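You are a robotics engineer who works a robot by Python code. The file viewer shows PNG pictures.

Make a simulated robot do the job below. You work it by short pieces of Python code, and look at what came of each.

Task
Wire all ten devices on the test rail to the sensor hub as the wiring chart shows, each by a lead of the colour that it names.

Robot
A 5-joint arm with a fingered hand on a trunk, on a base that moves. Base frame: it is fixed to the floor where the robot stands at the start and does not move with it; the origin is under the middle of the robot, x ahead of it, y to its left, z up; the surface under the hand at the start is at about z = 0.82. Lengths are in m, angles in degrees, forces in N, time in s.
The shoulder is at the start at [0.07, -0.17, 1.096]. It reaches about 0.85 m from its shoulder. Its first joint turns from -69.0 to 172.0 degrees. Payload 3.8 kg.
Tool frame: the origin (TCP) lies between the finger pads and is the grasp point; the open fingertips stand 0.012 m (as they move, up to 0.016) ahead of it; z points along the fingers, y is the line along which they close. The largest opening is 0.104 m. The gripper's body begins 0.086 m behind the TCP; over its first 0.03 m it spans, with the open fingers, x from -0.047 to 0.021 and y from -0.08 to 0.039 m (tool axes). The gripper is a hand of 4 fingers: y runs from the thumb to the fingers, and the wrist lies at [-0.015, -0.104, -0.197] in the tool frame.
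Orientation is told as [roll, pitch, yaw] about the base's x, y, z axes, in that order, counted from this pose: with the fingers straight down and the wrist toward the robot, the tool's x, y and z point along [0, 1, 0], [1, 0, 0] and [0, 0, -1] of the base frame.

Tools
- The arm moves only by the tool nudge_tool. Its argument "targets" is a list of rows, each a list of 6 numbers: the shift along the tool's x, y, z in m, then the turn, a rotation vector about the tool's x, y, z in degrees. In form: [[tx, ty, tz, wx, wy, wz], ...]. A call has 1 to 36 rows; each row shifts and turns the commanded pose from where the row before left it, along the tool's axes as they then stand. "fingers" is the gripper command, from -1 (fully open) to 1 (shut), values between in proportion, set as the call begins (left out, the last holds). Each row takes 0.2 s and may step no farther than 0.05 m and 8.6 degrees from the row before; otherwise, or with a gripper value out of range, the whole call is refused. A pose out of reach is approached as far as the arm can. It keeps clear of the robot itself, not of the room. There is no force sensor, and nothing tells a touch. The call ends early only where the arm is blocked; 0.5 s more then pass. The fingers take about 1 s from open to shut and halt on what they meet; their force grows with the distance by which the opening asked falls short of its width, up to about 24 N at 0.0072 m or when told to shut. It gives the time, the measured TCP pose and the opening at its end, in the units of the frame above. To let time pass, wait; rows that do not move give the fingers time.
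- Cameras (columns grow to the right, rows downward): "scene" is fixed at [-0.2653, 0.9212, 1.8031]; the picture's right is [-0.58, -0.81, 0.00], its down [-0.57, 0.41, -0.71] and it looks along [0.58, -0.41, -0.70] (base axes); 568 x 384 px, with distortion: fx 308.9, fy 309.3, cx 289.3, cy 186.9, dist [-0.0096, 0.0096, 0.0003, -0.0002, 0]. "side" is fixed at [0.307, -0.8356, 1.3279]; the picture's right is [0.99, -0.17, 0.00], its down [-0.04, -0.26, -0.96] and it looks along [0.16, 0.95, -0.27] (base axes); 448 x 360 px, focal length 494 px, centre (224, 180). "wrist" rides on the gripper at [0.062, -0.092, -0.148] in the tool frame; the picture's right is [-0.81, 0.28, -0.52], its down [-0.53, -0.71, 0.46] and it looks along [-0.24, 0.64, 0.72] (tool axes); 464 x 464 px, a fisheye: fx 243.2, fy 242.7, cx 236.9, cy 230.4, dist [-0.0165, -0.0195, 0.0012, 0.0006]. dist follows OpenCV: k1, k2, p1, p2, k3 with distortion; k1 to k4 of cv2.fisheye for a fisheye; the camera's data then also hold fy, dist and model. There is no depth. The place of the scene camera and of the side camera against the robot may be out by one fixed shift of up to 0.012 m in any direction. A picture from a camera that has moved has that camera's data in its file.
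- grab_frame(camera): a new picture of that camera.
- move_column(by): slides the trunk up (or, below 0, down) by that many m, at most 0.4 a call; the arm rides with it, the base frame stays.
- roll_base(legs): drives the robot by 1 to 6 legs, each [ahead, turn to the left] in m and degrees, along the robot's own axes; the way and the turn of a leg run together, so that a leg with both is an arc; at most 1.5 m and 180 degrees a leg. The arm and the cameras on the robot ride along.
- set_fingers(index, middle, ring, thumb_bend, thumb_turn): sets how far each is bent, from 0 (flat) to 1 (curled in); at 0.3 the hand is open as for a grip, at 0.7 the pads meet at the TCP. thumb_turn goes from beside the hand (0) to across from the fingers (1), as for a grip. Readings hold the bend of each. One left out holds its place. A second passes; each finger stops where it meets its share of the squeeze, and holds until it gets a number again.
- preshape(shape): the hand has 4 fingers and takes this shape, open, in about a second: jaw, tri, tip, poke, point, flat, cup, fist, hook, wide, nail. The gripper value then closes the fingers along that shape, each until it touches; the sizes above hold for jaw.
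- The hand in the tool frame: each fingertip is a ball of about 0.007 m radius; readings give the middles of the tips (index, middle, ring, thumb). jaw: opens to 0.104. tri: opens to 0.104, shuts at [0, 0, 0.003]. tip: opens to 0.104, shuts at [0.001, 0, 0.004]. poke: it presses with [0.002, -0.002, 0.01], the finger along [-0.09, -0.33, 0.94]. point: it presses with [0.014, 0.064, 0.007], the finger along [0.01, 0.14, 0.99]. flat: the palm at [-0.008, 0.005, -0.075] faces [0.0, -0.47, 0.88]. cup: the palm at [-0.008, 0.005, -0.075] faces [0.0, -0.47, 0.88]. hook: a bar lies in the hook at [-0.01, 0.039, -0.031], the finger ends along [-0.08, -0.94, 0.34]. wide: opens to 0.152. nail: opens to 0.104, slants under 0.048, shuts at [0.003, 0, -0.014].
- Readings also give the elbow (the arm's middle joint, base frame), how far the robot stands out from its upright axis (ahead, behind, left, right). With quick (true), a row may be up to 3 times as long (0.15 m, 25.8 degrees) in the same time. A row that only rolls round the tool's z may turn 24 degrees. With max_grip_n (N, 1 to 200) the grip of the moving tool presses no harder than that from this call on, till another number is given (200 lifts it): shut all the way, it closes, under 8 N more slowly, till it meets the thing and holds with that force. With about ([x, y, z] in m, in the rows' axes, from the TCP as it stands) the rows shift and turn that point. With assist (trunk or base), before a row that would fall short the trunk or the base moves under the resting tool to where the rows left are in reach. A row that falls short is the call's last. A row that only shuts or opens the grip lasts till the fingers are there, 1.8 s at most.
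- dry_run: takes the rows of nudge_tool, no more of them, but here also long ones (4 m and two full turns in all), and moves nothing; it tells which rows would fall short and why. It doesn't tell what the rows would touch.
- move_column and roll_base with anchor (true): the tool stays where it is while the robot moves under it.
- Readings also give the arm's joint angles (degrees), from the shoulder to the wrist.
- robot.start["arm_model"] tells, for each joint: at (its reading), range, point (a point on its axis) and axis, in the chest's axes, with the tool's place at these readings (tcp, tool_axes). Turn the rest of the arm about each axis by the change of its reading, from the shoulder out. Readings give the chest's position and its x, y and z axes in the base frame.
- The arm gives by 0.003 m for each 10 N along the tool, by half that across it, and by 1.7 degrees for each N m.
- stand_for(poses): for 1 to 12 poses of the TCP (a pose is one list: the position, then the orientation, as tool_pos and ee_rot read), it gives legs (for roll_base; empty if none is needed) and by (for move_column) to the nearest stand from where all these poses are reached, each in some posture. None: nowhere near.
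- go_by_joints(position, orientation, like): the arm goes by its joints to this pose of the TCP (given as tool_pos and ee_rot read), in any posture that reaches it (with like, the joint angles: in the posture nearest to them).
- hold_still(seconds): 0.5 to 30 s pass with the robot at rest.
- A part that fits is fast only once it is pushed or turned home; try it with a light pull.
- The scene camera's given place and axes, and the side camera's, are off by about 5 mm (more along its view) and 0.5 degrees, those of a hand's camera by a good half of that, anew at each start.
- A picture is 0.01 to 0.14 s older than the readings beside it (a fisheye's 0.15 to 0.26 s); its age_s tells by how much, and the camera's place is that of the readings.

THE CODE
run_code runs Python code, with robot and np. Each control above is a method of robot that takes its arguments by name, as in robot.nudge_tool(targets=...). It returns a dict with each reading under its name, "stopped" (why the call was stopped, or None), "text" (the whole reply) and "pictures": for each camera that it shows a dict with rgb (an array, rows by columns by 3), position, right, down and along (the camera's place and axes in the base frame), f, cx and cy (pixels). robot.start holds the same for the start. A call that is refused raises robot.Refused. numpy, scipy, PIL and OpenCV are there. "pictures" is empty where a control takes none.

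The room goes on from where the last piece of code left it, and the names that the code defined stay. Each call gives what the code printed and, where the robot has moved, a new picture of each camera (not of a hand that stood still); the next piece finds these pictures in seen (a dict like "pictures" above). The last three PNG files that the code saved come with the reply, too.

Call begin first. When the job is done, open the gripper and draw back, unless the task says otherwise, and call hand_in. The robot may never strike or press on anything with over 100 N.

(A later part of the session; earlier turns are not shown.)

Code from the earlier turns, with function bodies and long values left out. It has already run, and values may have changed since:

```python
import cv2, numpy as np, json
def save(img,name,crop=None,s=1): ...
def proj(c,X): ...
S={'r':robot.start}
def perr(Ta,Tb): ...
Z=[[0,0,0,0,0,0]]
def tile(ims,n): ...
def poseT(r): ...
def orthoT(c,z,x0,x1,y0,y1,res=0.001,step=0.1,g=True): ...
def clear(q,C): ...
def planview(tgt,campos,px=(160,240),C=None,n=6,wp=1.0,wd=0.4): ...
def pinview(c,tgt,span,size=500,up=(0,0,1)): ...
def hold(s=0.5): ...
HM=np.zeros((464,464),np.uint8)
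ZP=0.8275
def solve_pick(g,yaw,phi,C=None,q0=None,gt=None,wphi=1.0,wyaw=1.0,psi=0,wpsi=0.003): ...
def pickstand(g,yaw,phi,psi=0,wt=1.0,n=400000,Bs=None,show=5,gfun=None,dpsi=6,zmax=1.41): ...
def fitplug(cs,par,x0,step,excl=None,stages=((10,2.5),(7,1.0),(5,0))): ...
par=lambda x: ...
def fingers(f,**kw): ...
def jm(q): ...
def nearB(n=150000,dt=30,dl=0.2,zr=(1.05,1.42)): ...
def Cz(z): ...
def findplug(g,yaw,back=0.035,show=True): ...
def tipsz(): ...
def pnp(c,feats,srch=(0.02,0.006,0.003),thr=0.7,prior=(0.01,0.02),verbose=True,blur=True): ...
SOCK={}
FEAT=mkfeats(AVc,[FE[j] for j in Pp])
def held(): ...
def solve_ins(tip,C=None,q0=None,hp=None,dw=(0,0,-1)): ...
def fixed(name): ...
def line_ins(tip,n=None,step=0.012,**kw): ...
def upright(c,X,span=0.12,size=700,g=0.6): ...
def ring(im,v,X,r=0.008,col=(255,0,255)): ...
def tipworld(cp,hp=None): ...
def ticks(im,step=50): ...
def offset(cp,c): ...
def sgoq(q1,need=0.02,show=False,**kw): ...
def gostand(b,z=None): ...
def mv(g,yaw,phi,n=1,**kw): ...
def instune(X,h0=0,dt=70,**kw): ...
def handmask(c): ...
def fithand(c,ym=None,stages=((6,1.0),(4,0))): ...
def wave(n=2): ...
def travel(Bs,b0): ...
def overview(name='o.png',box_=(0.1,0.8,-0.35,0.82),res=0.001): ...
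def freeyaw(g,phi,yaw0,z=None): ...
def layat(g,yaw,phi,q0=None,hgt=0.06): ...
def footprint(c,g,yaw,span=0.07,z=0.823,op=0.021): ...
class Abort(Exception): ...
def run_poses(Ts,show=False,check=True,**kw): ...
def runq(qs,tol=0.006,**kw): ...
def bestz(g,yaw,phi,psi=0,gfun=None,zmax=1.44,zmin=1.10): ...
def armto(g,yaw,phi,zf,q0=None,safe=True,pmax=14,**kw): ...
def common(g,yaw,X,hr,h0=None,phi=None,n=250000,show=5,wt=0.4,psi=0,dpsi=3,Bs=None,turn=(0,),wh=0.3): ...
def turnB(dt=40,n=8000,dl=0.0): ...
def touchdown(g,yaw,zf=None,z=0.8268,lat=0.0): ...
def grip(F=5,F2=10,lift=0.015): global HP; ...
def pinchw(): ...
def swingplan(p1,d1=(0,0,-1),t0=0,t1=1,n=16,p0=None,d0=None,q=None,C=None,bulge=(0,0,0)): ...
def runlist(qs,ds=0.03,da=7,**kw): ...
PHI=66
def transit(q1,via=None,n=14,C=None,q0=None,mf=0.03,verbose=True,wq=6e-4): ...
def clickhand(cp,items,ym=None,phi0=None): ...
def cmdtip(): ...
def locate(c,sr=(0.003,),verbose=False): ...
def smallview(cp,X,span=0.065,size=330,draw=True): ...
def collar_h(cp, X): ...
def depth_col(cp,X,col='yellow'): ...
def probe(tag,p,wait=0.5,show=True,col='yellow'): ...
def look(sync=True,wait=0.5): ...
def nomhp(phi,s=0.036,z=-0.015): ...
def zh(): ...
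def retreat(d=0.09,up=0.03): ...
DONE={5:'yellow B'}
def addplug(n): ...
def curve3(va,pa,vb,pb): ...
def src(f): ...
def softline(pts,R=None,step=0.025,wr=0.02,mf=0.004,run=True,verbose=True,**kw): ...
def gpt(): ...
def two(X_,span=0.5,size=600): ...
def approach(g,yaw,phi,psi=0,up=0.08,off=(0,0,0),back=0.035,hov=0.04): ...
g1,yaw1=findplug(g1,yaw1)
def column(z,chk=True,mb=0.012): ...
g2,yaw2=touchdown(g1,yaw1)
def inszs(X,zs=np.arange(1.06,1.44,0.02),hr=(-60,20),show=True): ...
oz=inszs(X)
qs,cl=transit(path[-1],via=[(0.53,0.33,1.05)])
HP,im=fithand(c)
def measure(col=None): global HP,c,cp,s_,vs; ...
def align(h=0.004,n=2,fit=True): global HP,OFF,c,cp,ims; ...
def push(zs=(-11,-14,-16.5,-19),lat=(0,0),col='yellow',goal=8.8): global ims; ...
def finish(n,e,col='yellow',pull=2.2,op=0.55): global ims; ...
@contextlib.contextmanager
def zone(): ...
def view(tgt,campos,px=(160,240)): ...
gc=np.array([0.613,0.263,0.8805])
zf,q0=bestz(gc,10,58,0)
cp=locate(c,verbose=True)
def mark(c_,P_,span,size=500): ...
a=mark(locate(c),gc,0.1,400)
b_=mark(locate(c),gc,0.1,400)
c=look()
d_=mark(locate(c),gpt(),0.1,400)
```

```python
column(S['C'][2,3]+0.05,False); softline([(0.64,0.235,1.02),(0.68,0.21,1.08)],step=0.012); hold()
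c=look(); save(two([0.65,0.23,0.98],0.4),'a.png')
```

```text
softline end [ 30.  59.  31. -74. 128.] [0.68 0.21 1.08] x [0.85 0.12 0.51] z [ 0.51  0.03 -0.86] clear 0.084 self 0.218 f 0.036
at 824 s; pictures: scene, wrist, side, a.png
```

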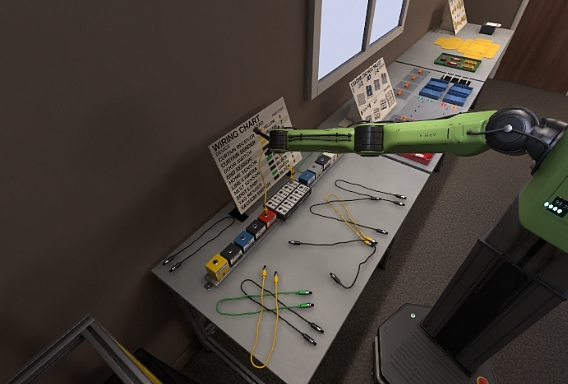

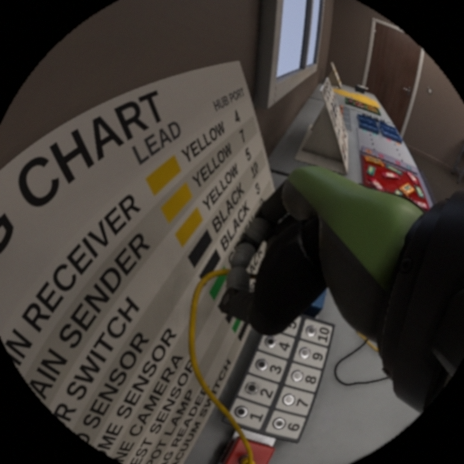

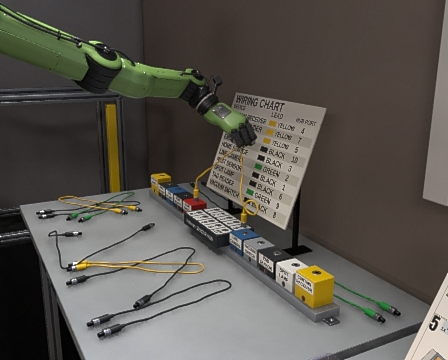

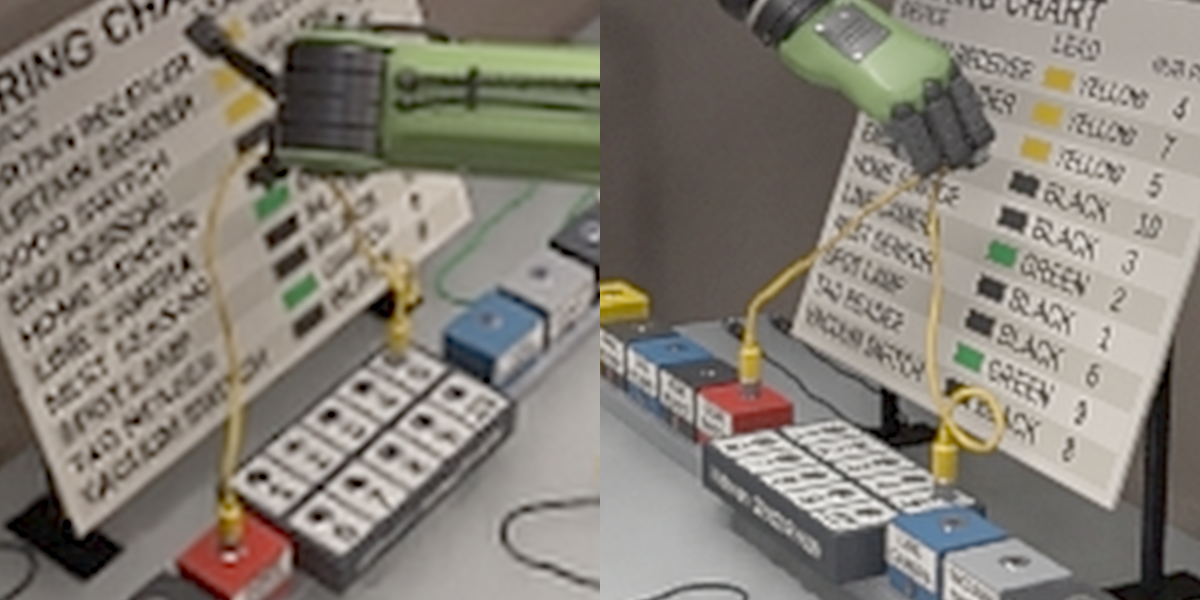

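```python
softline([(0.70,0.235,1.055)],step=0.008); print(clear(S['q'],S['C'])); fingers(0.55); hold(0.5)
softline([(0.69,0.235,1.085),(0.62,0.235,1.13)],step=0.012); hold(1.0)
c=look(); save(two([0.65,0.23,0.98],0.4),'a.png')
```

```text
softline end [ 34.  57.  22. -57. 127.] [0.7   0.235 1.055] x [0.8  0.16 0.58] z [ 0.55  0.19 -0.81] clear 0.055 self 0.246 f 0.006
{'f': (np.float64(0.005522497908489672), 'chart'), 'b': (np.float64(0.054866746564328106), 'chart'), 'a': (np.float64(0.15239505809328036), 'chart'), 's': np.float64(0.24632607371667614)}
open 0.0236 tips [[0.0031, 0.0196, -0.0138], [-0.0086, -0.0038, -0.0471]] [0.0011, -0.0193, -0.0148]
softline end [  12.   61.   63. -101.  140.] [0.62  0.235 1.13 ] x [0.8  0.16 0.59] z [ 0.61 -0.14 -0.78] clear 0.061 self 0.247 f 0.112
at 831 s; pictures: scene, wrist, side, a.png
```

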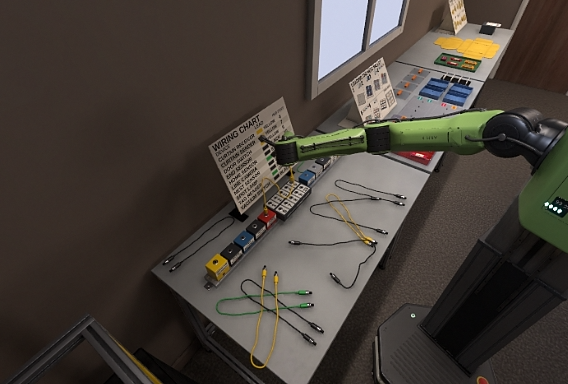

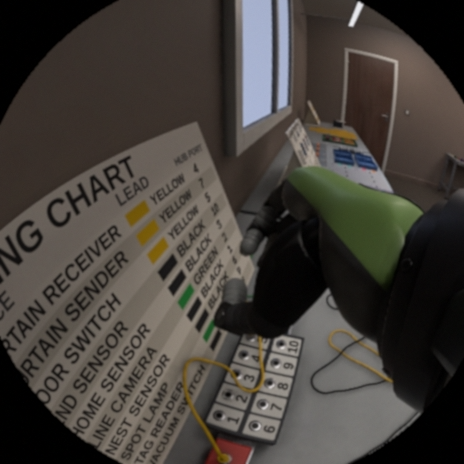

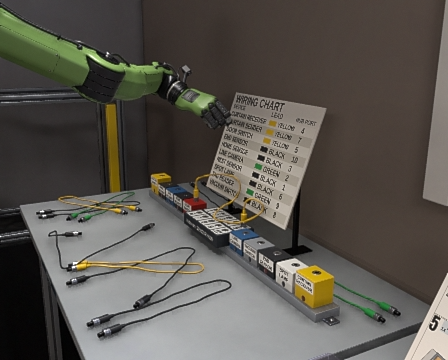

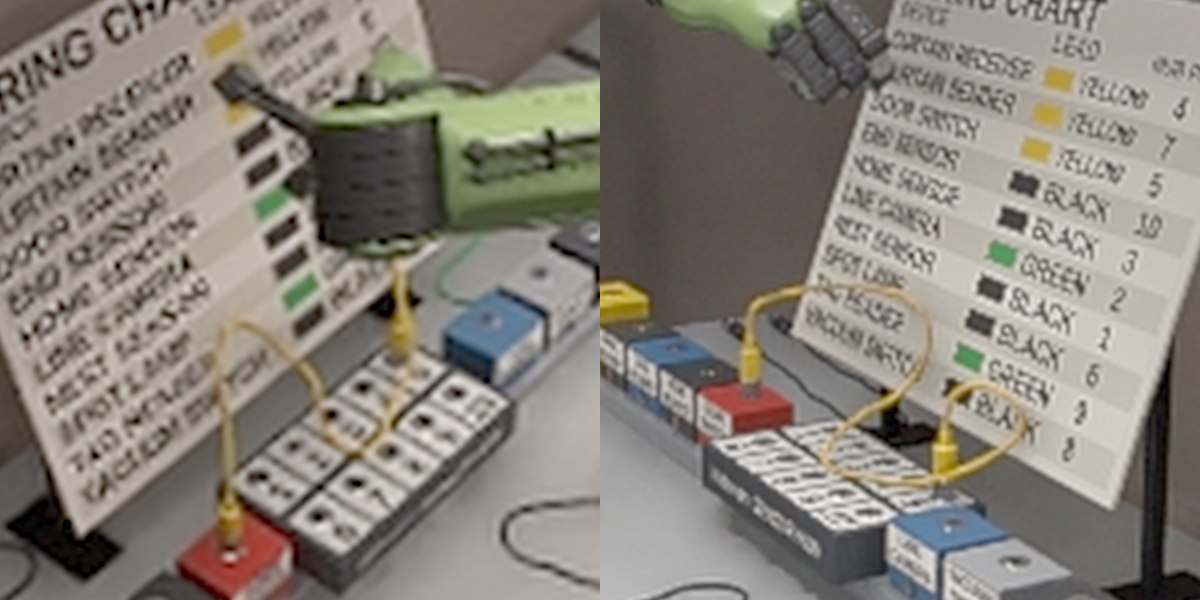

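```python
with zone():
    q=planview(np.array([0.24,0.2,0.825]),np.array([0.24,0.22,1.08]),(150,250)); sgoq(q,0.03)
c=look()
save(np.hstack([orthoT(c,ZP,0.13,0.43,0.02,0.36,0.0005,0.05),]),'a.png'); overview()
```

```text
view q [-61.  42. 123. -72. 159.] cost 23.7 cam [0.1816 0.2076 1.0574] px [159. 262.] clr 0.064
at 836 s; pictures: scene, wrist, side, a.png, o.png
```

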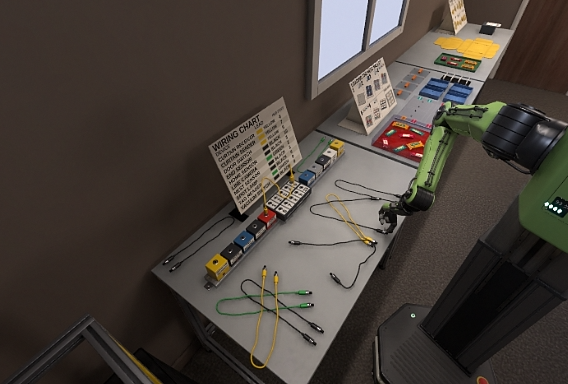

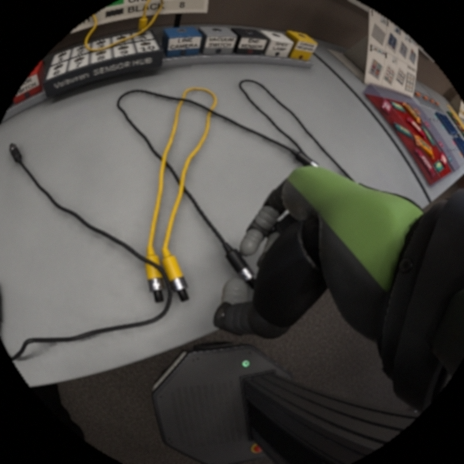

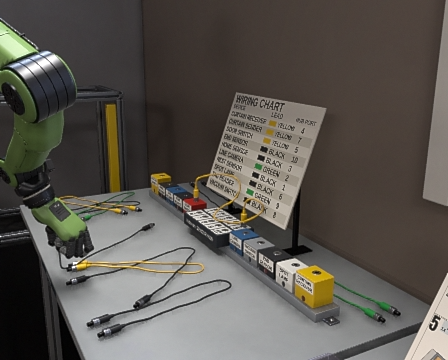

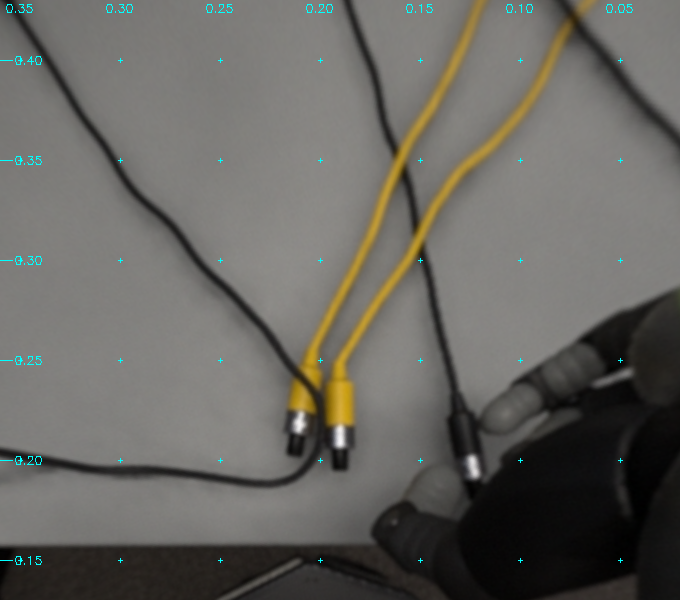

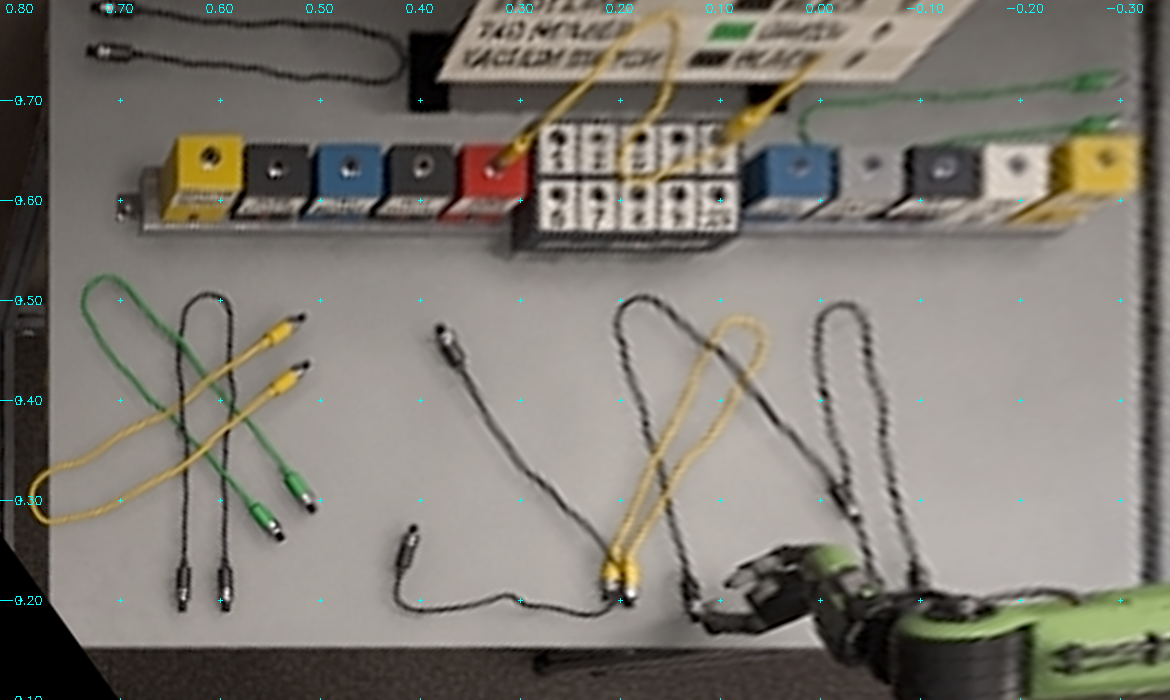

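```python
x,e=fitplug([c],par,[0.447,0.368,28],[0.0004,0.0004,1.5],HM); print(x,e)
g=np.array([x[0],x[1],ZP]); yaw=x[2]; X=SOCK['HOME']
o=common(g,yaw,X,(-35,15),-10,wt=0.5)
```

```text
[ 0.4418  0.3622 28.8931] 5.282801431362113
base [-0.19  0.56 47.12  1.36] psi -0.1 [-25.  48.  82. -57. 137.] | turn 0 z 1.36 h -10 dh 0.4 [  6.  39.  57.   4. -37.] s -31.0
base [-0.19  0.56 47.12  1.36] psi -0.1 [-25.  48.  82. -57. 137.] | turn 0 z 1.32 h -10 dh -0.1 [  2.  44.  68.  -3. -32.] s -30.7
base [-0.2   0.35 52.23  1.24] psi 0.3 [ -6.  43. 104. -96. 127.] | turn 0 z 1.24 h -9 dh -1.8 [ 23.  31.  70. -25. -48.] s -30.5
base [-0.19  0.39 48.05  1.23] psi 0.4 [ -6.  43. 107. -96. 124.] | turn 0 z 1.24 h -11 dh -1.6 [ 22.  29.  74. -27. -50.] s -30.3
base [-0.21  0.15 77.57  1.31] psi -0.3 [ -1.  41.  79. -92. 142.] | turn 0 z 1.12 h -7 dh -2.8 [ 30.  50.  65. -38. -34.] s -30.2
at 836 s; pictures: none, as the robot has not moved
```

```python
def pick1(g,yaw,b=None,off=(0,0,0),back=0.03,phi=None,op=0.47):
    global g1,yaw1,zf
    phi=phi or PHI
    if b is not None:
        with zone(): gostand(b)
    fingers(op)
    with zone(): zf=approach(g,yaw,phi,0,off=off,back=back)
    g1,yaw1=findplug(g,yaw); q,T,e,cs=solve_pick(g1,yaw1,phi,C=Cz(zf),q0=S['q'])
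    print('shift',((g1-g)*1000).round(1),round(yaw1-yaw,1),'hover q',S['q'].round(0),'pick q',q.round(0),e.round(1),{k:(round(float(v[0]),3) if k!='s' else round(float(v),3)) for k,v in clear(q,Cz(zf)).items()})
pick1(g,yaw,o[0])
```

```text
reject [[0.0, 16.77], [0.38, 0.0], [0.0, -41.92]] -0.2044875101020991 0.042298492411933786 0.22861911280117297
legs [[0.0, -163.23], [-0.384, 0.0], [0.0, 138.081]] clear 0.084 free 0.042 end [-0.1923  0.5628 47.1244]
t 856.0 stop None tcp [0.4036 0.8376 1.2345] open 0.0238 q [ 20.3   9.7 125.2 -70.6  -0.4] chest [-0.173   0.5583  1.4142] hd 45.54
open 0.0289 tips [[0.0023, 0.0209, -0.0144], [-0.0086, -0.0038, -0.0471]] [0.0025, -0.0221, -0.0147]
z 1.348 psi -0.0 [-28.  49.  89. -62. 139.]
plug [ 0.4451  0.3667 27.7348] rms 6.0
shift [3.4 4.6 0. ] -1.2 hover q [-34.  51.  93. -61. 144.] pick q [-26.  48.  89. -63. 138.] [ 0.1  0.  -0. ] {'f': -0.0, 'b': 0.043, 'a': 0.119, 's': 0.211}
at 863 s; pictures: scene, wrist, side, p.png
```

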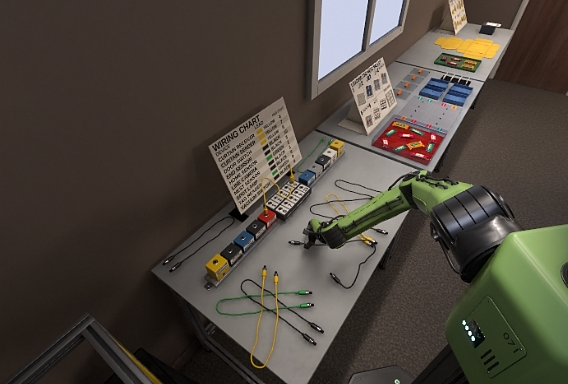

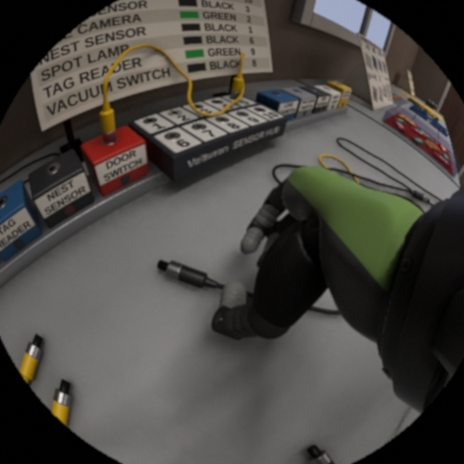

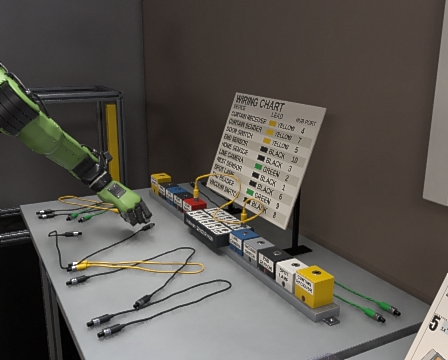

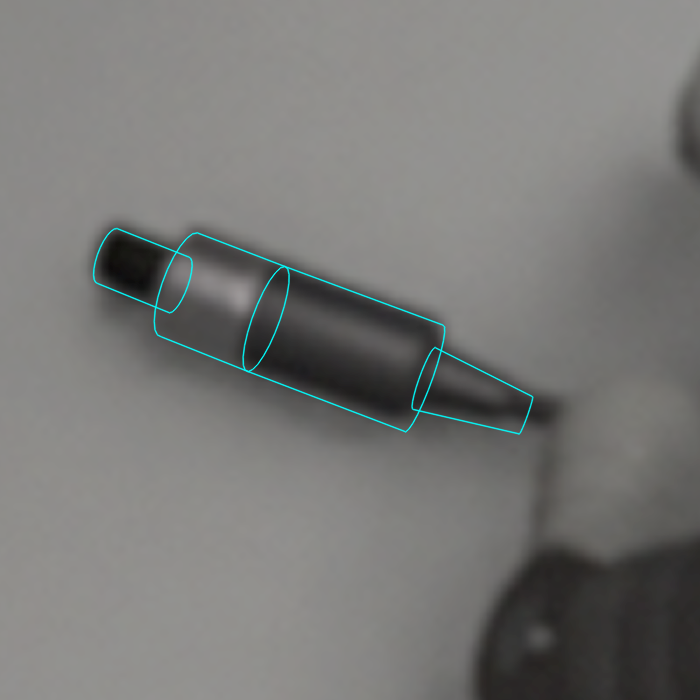

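```python
def pick2(lift=0.08,F2=12,lat=0.0):
    global g2,yaw2,oz
    g2,yaw2=touchdown(g1,yaw1,lat=lat); im=grip(5,F2); column(S['C'][2,3]+lift,False); c=look(); hp,im2=fithand(c); save(np.hstack([im,im2]),'a.png'); print(S['r']['opening'])
pick2(); oz=inszs(X)
```

```text
z 1.348 psi 0.1 [-26.  48.  89. -63. 138.]
refit [ 0.4 -2. ] 3.4 rms 6.6
psi 1.3 tips [0.8261 0.8288] lag [2.  0.8 1.8]
open 0.0123 tips [[0.0034, 0.0122, -0.0139], [-0.0086, -0.0038, -0.0471]] [0.0022, -0.0151, -0.0152]
hand fit tip [ 0.0329 -0.0016  0.0022] phi 61.8 skew 0.0 pinch at s=0.0362 y=-0.0016 z=-0.0148 rms 7.2 tips z -0.0140 -0.0151 sep 0.0252
opening 0.0101
hand fit tip [ 0.0335 -0.0016  0.0015] phi 64.4 skew 0.0 pinch at s=0.0360 y=-0.0016 z=-0.0141 rms 7.8 tips z -0.0140 -0.0151 sep 0.0252
0.0101
z 1.06 h -42 dh -1.6 [ 26.  48. 103. -79. -26.] f 0.009 yL b 0.029 a -0.016 s 0.218 side 0.019
z 1.08 h -41 dh -2.1 [ 23.  48. 103. -76. -24.] f 0.009 yL b 0.030 a -0.002 s 0.217 side 0.019
z 1.10 h -40 dh -2.6 [ 20.  49. 102. -73. -22.] f 0.009 yL b 0.030 a 0.013 s 0.216 side 0.019
z 1.12 h -38 dh -3.1 [ 17.  49. 101. -69. -21.] f 0.008 yL b 0.030 a 0.029 s 0.216 side 0.018
z 1.14 h -36 dh -3.6 [ 14.  49. 101. -65. -20.] f 0.008 yL b 0.030 a 0.046 s 0.215 side 0.017
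z 1.16 h -34 dh -4.1 [ 11.  49.  99. -60. -19.] f 0.008 yL b 0.031 a 0.062 s 0.214 side 0.017
z 1.18 h -32 dh -4.4 [  9.  49.  98. -55. -19.] f 0.007 yL b 0.031 a 0.079 s 0.213 side 0.016
z 1.20 h -29 dh -4.7 [  7.  48.  96. -50. -19.] f 0.007 yL b 0.032 a 0.095 s 0.212 side 0.015
z 1.22 h -27 dh -4.8 [  5.  48.  94. -45. -19.] f 0.007 yL b 0.032 a 0.111 s 0.209 side 0.015
z 1.24 h -25 dh -4.6 [  4.  47.  91. -40. -20.] f 0.007 yL b 0.033 a 0.126 s 0.206 side 0.014
z 1.26 h -23 dh -4.3 [  3.  46.  88. -35. -22.] f 0.007 yL b 0.034 a 0.140 s 0.202 side 0.014
z 1.28 h -21 dh -3.7 [  3.  44.  85. -30. -23.] f 0.007 yL b 0.034 a 0.145 s 0.197 side 0.014
z 1.30 h -20 dh -3.1 [  3.  43.  81. -26. -25.] f 0.007 yL b 0.035 a 0.145 s 0.191 side 0.014
z 1.32 h -19 dh -2.5 [  3.  41.  77. -22. -27.] f 0.006 yL b 0.035 a 0.145 s 0.185 side 0.014
z 1.34 h -18 dh -1.9 [  4.  39.  73. -17. -29.] f 0.006 yL b 0.035 a 0.145 s 0.178 side 0.014
z 1.36 h -17 dh -1.5 [  6.  37.  68. -13. -31.] f 0.006 yL b 0.036 a 0.145 s 0.172 side 0.014
z 1.38 h -17 dh -1.0 [  7.  36.  63.  -9. -34.] f 0.006 yL b 0.036 a 0.145 s 0.165 side 0.014
z 1.40 h -17 dh -0.7 [  9.  34.  57.  -4. -36.] f 0.006 yL b 0.036 a 0.145 s 0.159 side 0.014
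z 1.42 h -16 dh -0.3 [ 12.  32.  50.   0. -38.] f 0.006 yL b 0.036 a 0.145 s 0.154 side 0.014
at 873 s; pictures: scene, wrist, side, a.png
```

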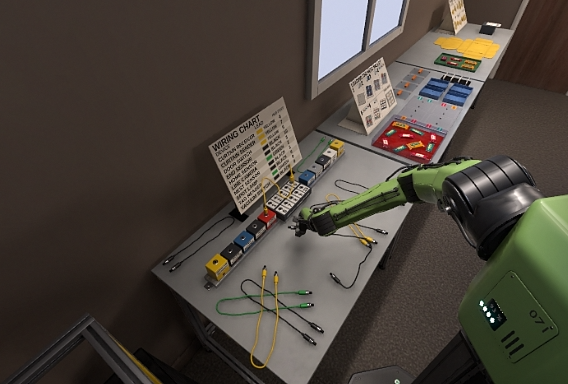

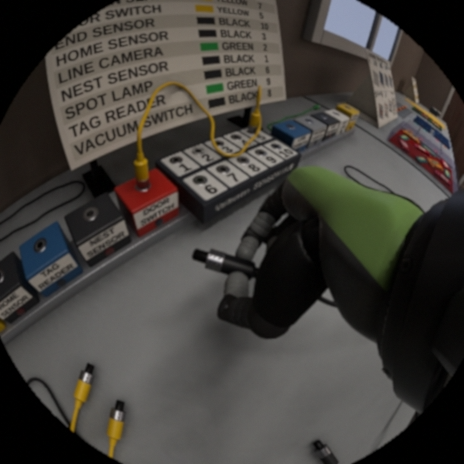

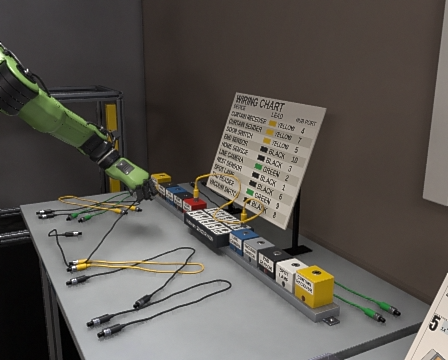

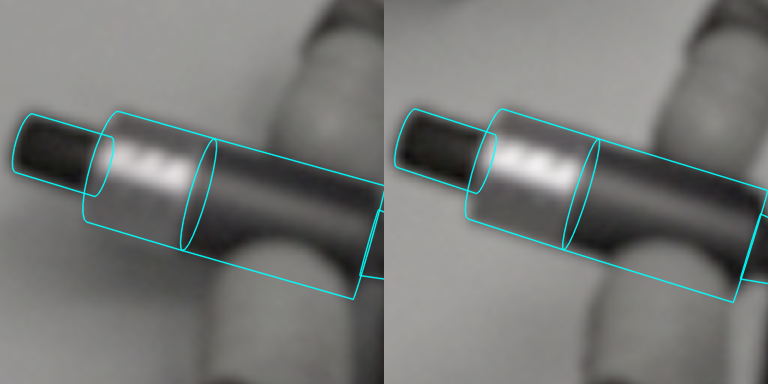

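```python
def carry(zi,pre=(-0.06,0,0.06),via=None,F=13,hov=0.02,run=True):
    global qs
    k=np.argmin(np.abs(oz[:,0]-zi)); zi=oz[k,0]; q=oz[k,3:]; Ci=Cz(zi); pre=np.array(pre,float)
    if S['C'][2,3]<zi: column(zi,False)
    for t in (0.25,0.5,0.75,1): q=solve_ins(X+pre*t,Ci,q)
    with zone(): qs,cl=transit(q,via=via)
    if not run: return
    if cl<0.01: raise Abort('transit clearance')
    robot.nudge_tool(targets=Z,fingers=1.0,max_grip_n=F); runlist(qs,ds=0.02,da=6)
    if not held(): raise Abort('lost')
    column(zi,False); recheck()
    line_ins(X+[pre[0]*0.2,pre[1]*0.2,hov+0.015]); line_ins(X+[0,0,hov])
def recheck():
    global HP
    c=look(); hp,im=fithand(c); save(im,'h.png')
    if not held(): raise Abort('lost')
    if np.linalg.norm(hp['tip']-HP['tip'])<0.008: HP=hp
    else: raise Abort('plug moved in hand')
carry(1.38); measure()
```

```text
[-25.  50.  89. -55. 115.] [0.46 0.39 0.94] d [ 0.6  0.7 -0.2] z [ 0.2  0.2 -1. ]
   [-23.  53.  92. -47.  81.] [0.48 0.44 0.97] d [ 0.2  0.9 -0.5] z [ 0.2 -0.  -1. ]
   [-20.  53.  93. -38.  48.] [0.5  0.48 1.  ] d [-0.2  0.7 -0.7] z [ 0.3 -0.2 -0.9]
   [-16.  52.  93. -29.  14.] [0.52 0.52 1.03] d [-0.2  0.3 -0.9] z [ 0.6 -0.2 -0.8]
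   [-11.  48.  91. -19. -20.] [0.54 0.57 1.06] d [-0. -0. -1.] z [ 0.9 -0.1 -0.5]
   [-11.  48.  91. -19. -20.] [0.54 0.57 1.06] d [-0. -0. -1.] z [ 0.9 -0.1 -0.5]
transit clear 0.062 self 0.209
hand fit tip [ 0.0352 -0.0016 -0.0015] phi 69.7 skew 0.0 pinch at s=0.0365 y=-0.0016 z=-0.0142 rms 1.5 tips z -0.0140 -0.0151 sep 0.0252
pnp n 4 inl 2 med 0.31 corr [ 0.08  0.35 -0.16  0.05 -0.04  0.1 ]
hand fit tip [ 0.035  -0.0016 -0.0009] phi 68.9 skew 0.0 pinch at s=0.0365 y=-0.0016 z=-0.0140 rms 1.7 tips z -0.0140 -0.0151 sep 0.0252
open 0.0103 q [  3.  39.  66.  -1. -37.] tip err [ 1.2  0.8 20.1] d [ 0.016  0.001 -1.   ]
at 886 s; pictures: scene, wrist, side, h.png, a.png
```

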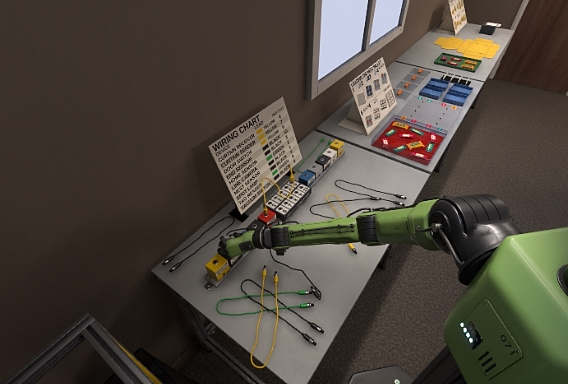

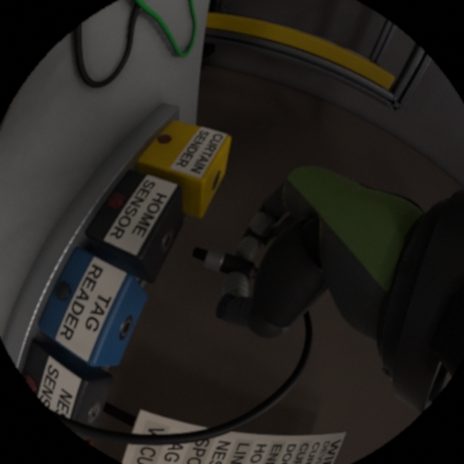

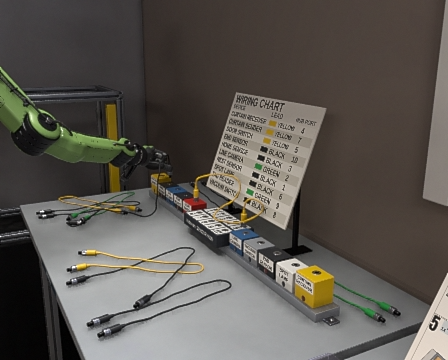

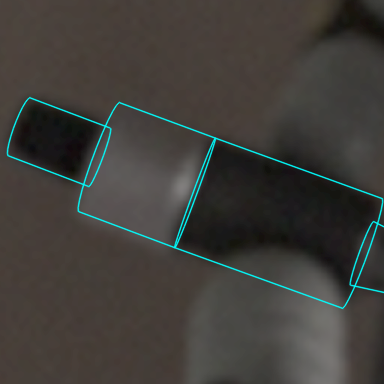

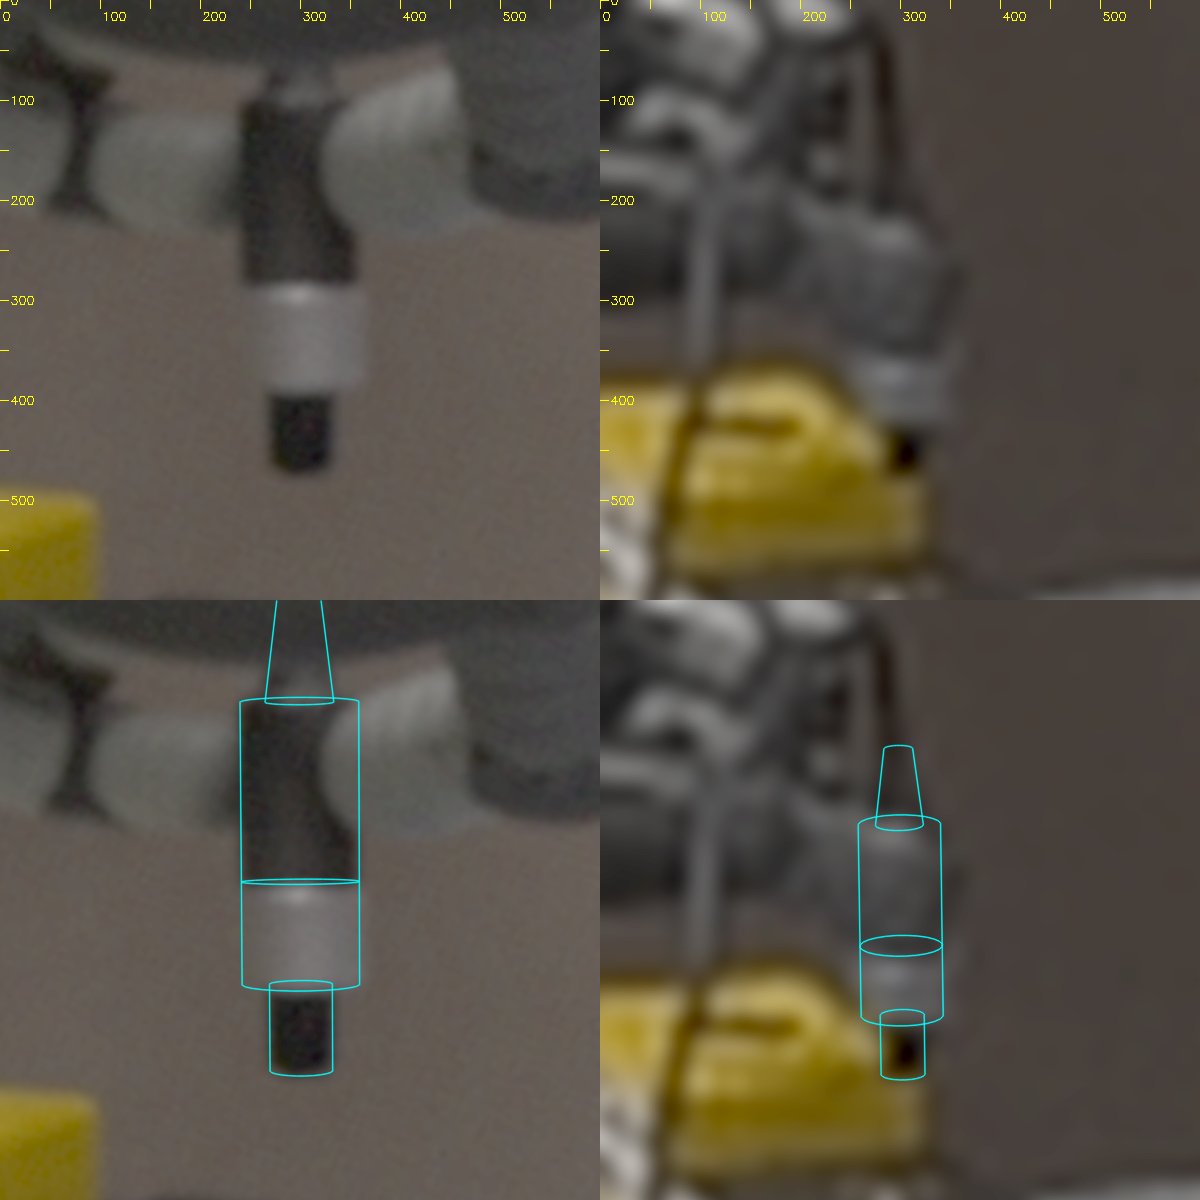

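```python
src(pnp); print(len(FEAT),type(FEAT)); 
cs2=[]; ims=[]
for h in (0.05,0.02,0.005):
    line_ins(X+[0,0,h]-np.array([0.0005,0.0003,-0.001])); c=look(False); cs2.append(c)
    v=upright(c,X,0.04,400,0.4); im=v['rgb'].copy(); ring(im,v,X); ims.append(ticks(im)); c['v']=v
save(tile(ims,3),'a.png')
```

```text
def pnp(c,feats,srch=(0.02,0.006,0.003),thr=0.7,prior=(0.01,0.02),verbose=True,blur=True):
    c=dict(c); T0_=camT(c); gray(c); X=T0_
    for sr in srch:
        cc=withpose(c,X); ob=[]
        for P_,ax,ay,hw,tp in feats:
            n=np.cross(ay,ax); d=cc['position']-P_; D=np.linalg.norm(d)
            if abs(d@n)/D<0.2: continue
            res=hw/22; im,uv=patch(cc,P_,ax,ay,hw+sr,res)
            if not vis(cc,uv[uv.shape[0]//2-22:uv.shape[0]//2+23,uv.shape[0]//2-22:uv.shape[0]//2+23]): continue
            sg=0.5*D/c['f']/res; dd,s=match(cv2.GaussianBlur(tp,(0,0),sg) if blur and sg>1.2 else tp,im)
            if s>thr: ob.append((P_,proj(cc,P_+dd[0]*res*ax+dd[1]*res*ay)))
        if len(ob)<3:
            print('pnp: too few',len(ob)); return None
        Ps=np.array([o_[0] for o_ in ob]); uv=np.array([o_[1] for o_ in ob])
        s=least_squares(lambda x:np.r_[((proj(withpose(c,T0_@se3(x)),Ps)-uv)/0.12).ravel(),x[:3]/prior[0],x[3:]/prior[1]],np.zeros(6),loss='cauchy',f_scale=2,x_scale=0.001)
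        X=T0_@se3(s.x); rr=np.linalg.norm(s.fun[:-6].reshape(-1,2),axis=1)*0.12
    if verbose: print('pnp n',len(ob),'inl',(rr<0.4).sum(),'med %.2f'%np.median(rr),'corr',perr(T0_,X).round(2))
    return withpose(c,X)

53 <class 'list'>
at 890 s; pictures: scene, wrist, side, a.png
```

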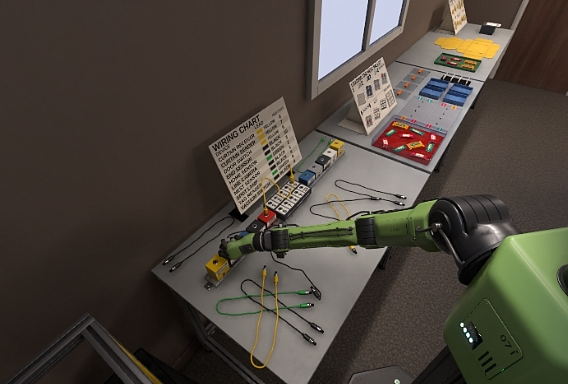

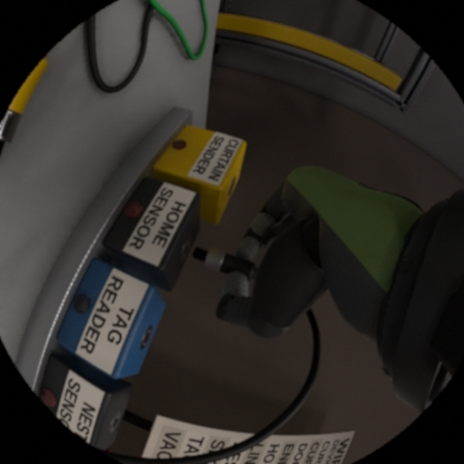

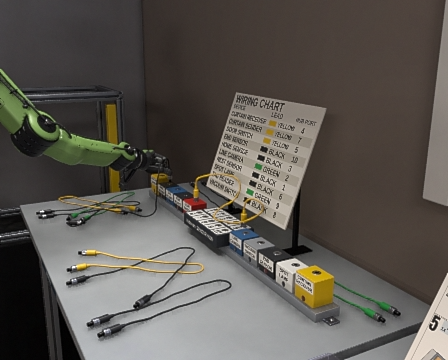

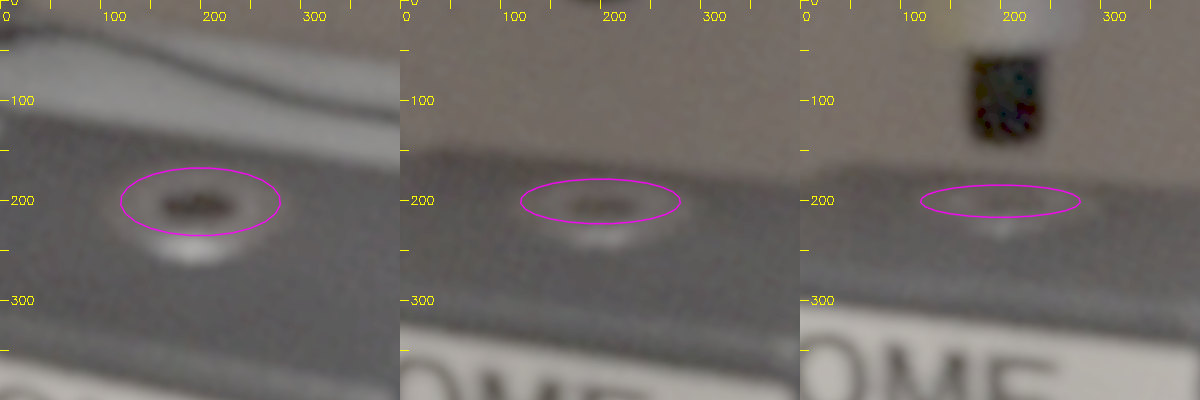

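```python
def depth_col(cp,X,col='yellow'):
    v=pinview(cp,X+[0,0,0.016],0.03,300); im=v['rgb'].astype(float); uv=proj(v,X); x=int(round(uv[0]))
    a=(im[...,0]+im[...,1])/2-im[...,2] if col=='yellow' else (im[...,1]-(im[...,0]+im[...,2])/2 if col=='green' else -im.mean(2))
    pr_=a[:,x-35:x+15].mean(1); d=np.diff(cv2.GaussianBlur(pr_[:,None],(0,0),3)[:,0]); k=int(np.argmin(d[40:230]))+40
    return 22.2-(uv[1]-k-0.5)*0.1
USEPNP=False
def locate(c,sr=(0.003,),verbose=False):
    if not USEPNP: return c
    cp=pnp(c,FEAT,sr,prior=(0.002,0.004),verbose=verbose); return cp if cp is not None else c
X=SOCK['HOME']+[0,0,-0.0006]; cp=c; HP,_=fithand(cp); print((tipworld(cp)[0]-X)*1000)
OFF=offset(cp,c); print(OFF*1000); ims=[]
robot.nudge_tool(targets=Z,fingers=1.0,max_grip_n=15)
for z_ in (0.5,-3,-7): e,dp,cp=probe('in',(0,0,z_),col='black')
save(tile(ims,3),'a.png')
```

```text
hand fit tip [ 0.0346 -0.0014 -0.0001] phi 68.0 skew 0.0 pinch at s=0.0362 y=-0.0014 z=-0.0137 rms 1.8 tips z -0.0142 -0.0151 sep 0.0257
[ 0.604  -0.3942  6.5115]
[ 0.2505 -0.2004 -0.2279]
in (0, 0, 0.5) hand [-0.4  0.1  0.8] depth -0.1 open 0.01 [0.0034, 0.0115, -0.0142] [0.0031, -0.0142, -0.0151]
in (0, 0, -3) hand [-0.8  0.3 -2. ] depth 1.9 open 0.0101 [0.0034, 0.0115, -0.0142] [0.0031, -0.0142, -0.0151]
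in (0, 0, -7) hand [ 0.8  1.6 -3.5] depth 4.1 open 0.0093 [0.0074, 0.0112, -0.0141] [0.0033, -0.0124, -0.0148]
at 894 s; pictures: scene, wrist, side, a.png
```

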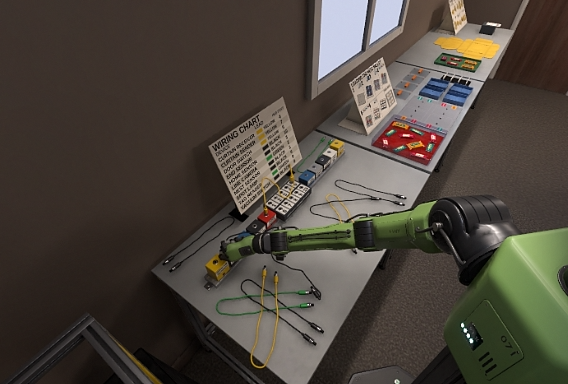

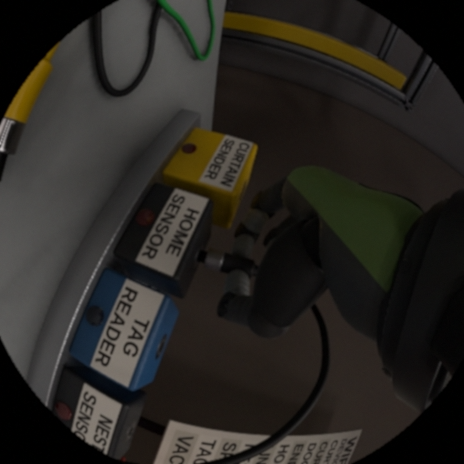

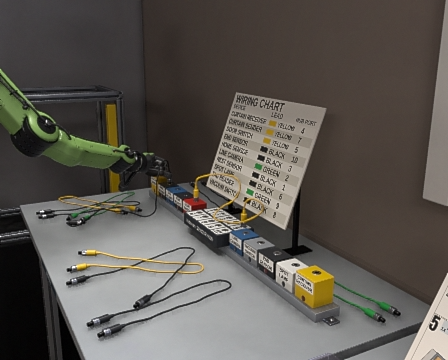

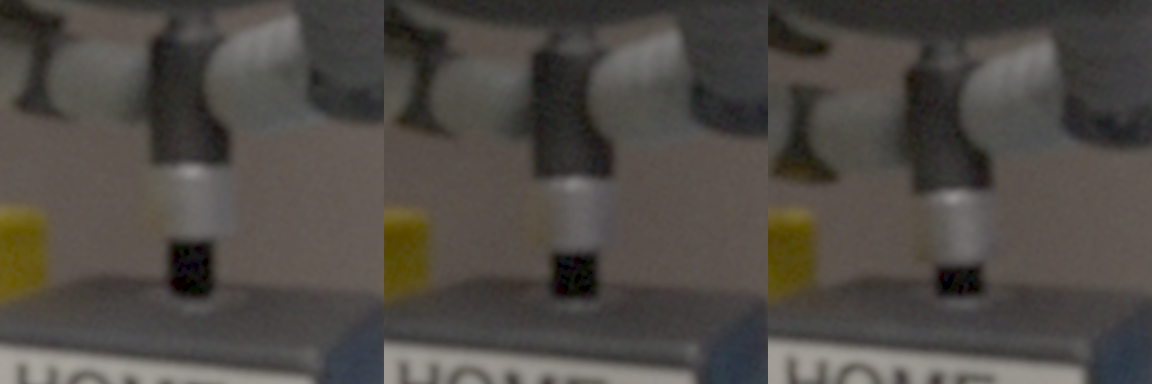

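```python
ims=[]
e,dp,cp=push((-9,-12,-15,-17.5,-20),lat=(-0.4,-1.8),col='black',goal=8.9); save(tile(ims,len(ims)),'a.png')
```

```text
push (np.float64(-0.4), np.float64(-1.8), -9) hand [-0.2  1.3 -4.3] depth 4.7 open 0.0093 [0.0074, 0.0112, -0.0141] [0.0028, -0.0125, -0.0155]
push (np.float64(-0.3), np.float64(-2.6), -12) hand [-1.2 -1.2 -6.8] depth 6.0 open 0.0093 [0.0027, 0.0099, -0.0138] [0.0021, -0.0136, -0.0144]
push (np.float64(0.4), np.float64(-1.9), -15) hand [-1.4 -1.2 -7.5] depth 6.0 open 0.0095 [0.0027, 0.0099, -0.0138] [0.0021, -0.0136, -0.0144]
push (np.float64(1.2), np.float64(-1.1), -17.5) hand [ -0.6  -0.5 -12.5] depth 11.0 open 0.0095 [0.0027, 0.0099, -0.0138] [0.0021, -0.0136, -0.0144]
at 898 s; pictures: scene, wrist, side, a.png
```

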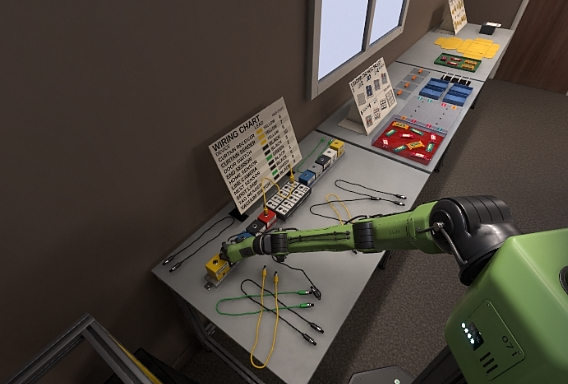

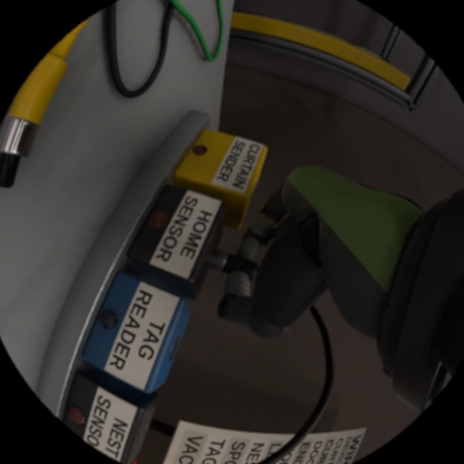

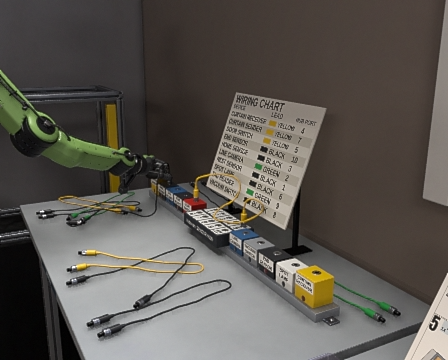

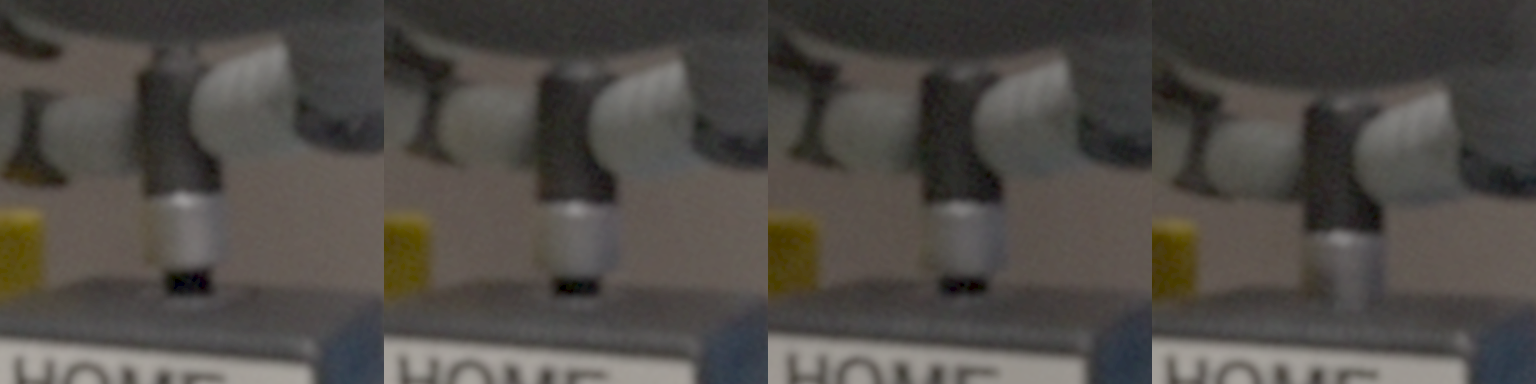

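```python
ims=[]
finish('HOME',e,'black'); retreat(0.07,0.02); c=look(); ims.append(smallview(c,X,size=384,draw=False)); print(depth_col(c,X,'black'))
DONE['HOME']='black mid'; addplug('HOME')
save(tile(ims,3),'a.png')
line_ins(cmdtip()+[-0.04,0,0.08],step=0.02)
with zone():
    q=planview(np.array([0.33,0.45,0.825]),np.array([0.33,0.45,1.12]),(150,250)); sgoq(q,0.03)
c=look(); save(orthoT(c,ZP,0.13,0.66,0.1,0.7,0.0007,0.05),'b.png')
```

```text
pull (0, 0, np.float64(-9.1)) hand [ -0.3  -0.4 -10. ] depth 10.7 open 0.0084 [0.0045, 0.0103, -0.0139] [0.0043, -0.0146, -0.0148]
open 0.0236 tips [[0.0023, 0.0189, -0.0139], [-0.0077, -0.0034, -0.0476]] [0.0019, -0.02, -0.0151]
depth open 10.7
11.457553030905716
view q [-61.  97.  92.  11.  71.] cost 39.1 cam [0.3173 0.3986 1.0745] px [129. 274.] clr 0.103
at 910 s; pictures: scene, wrist, side, a.png, b.png
```

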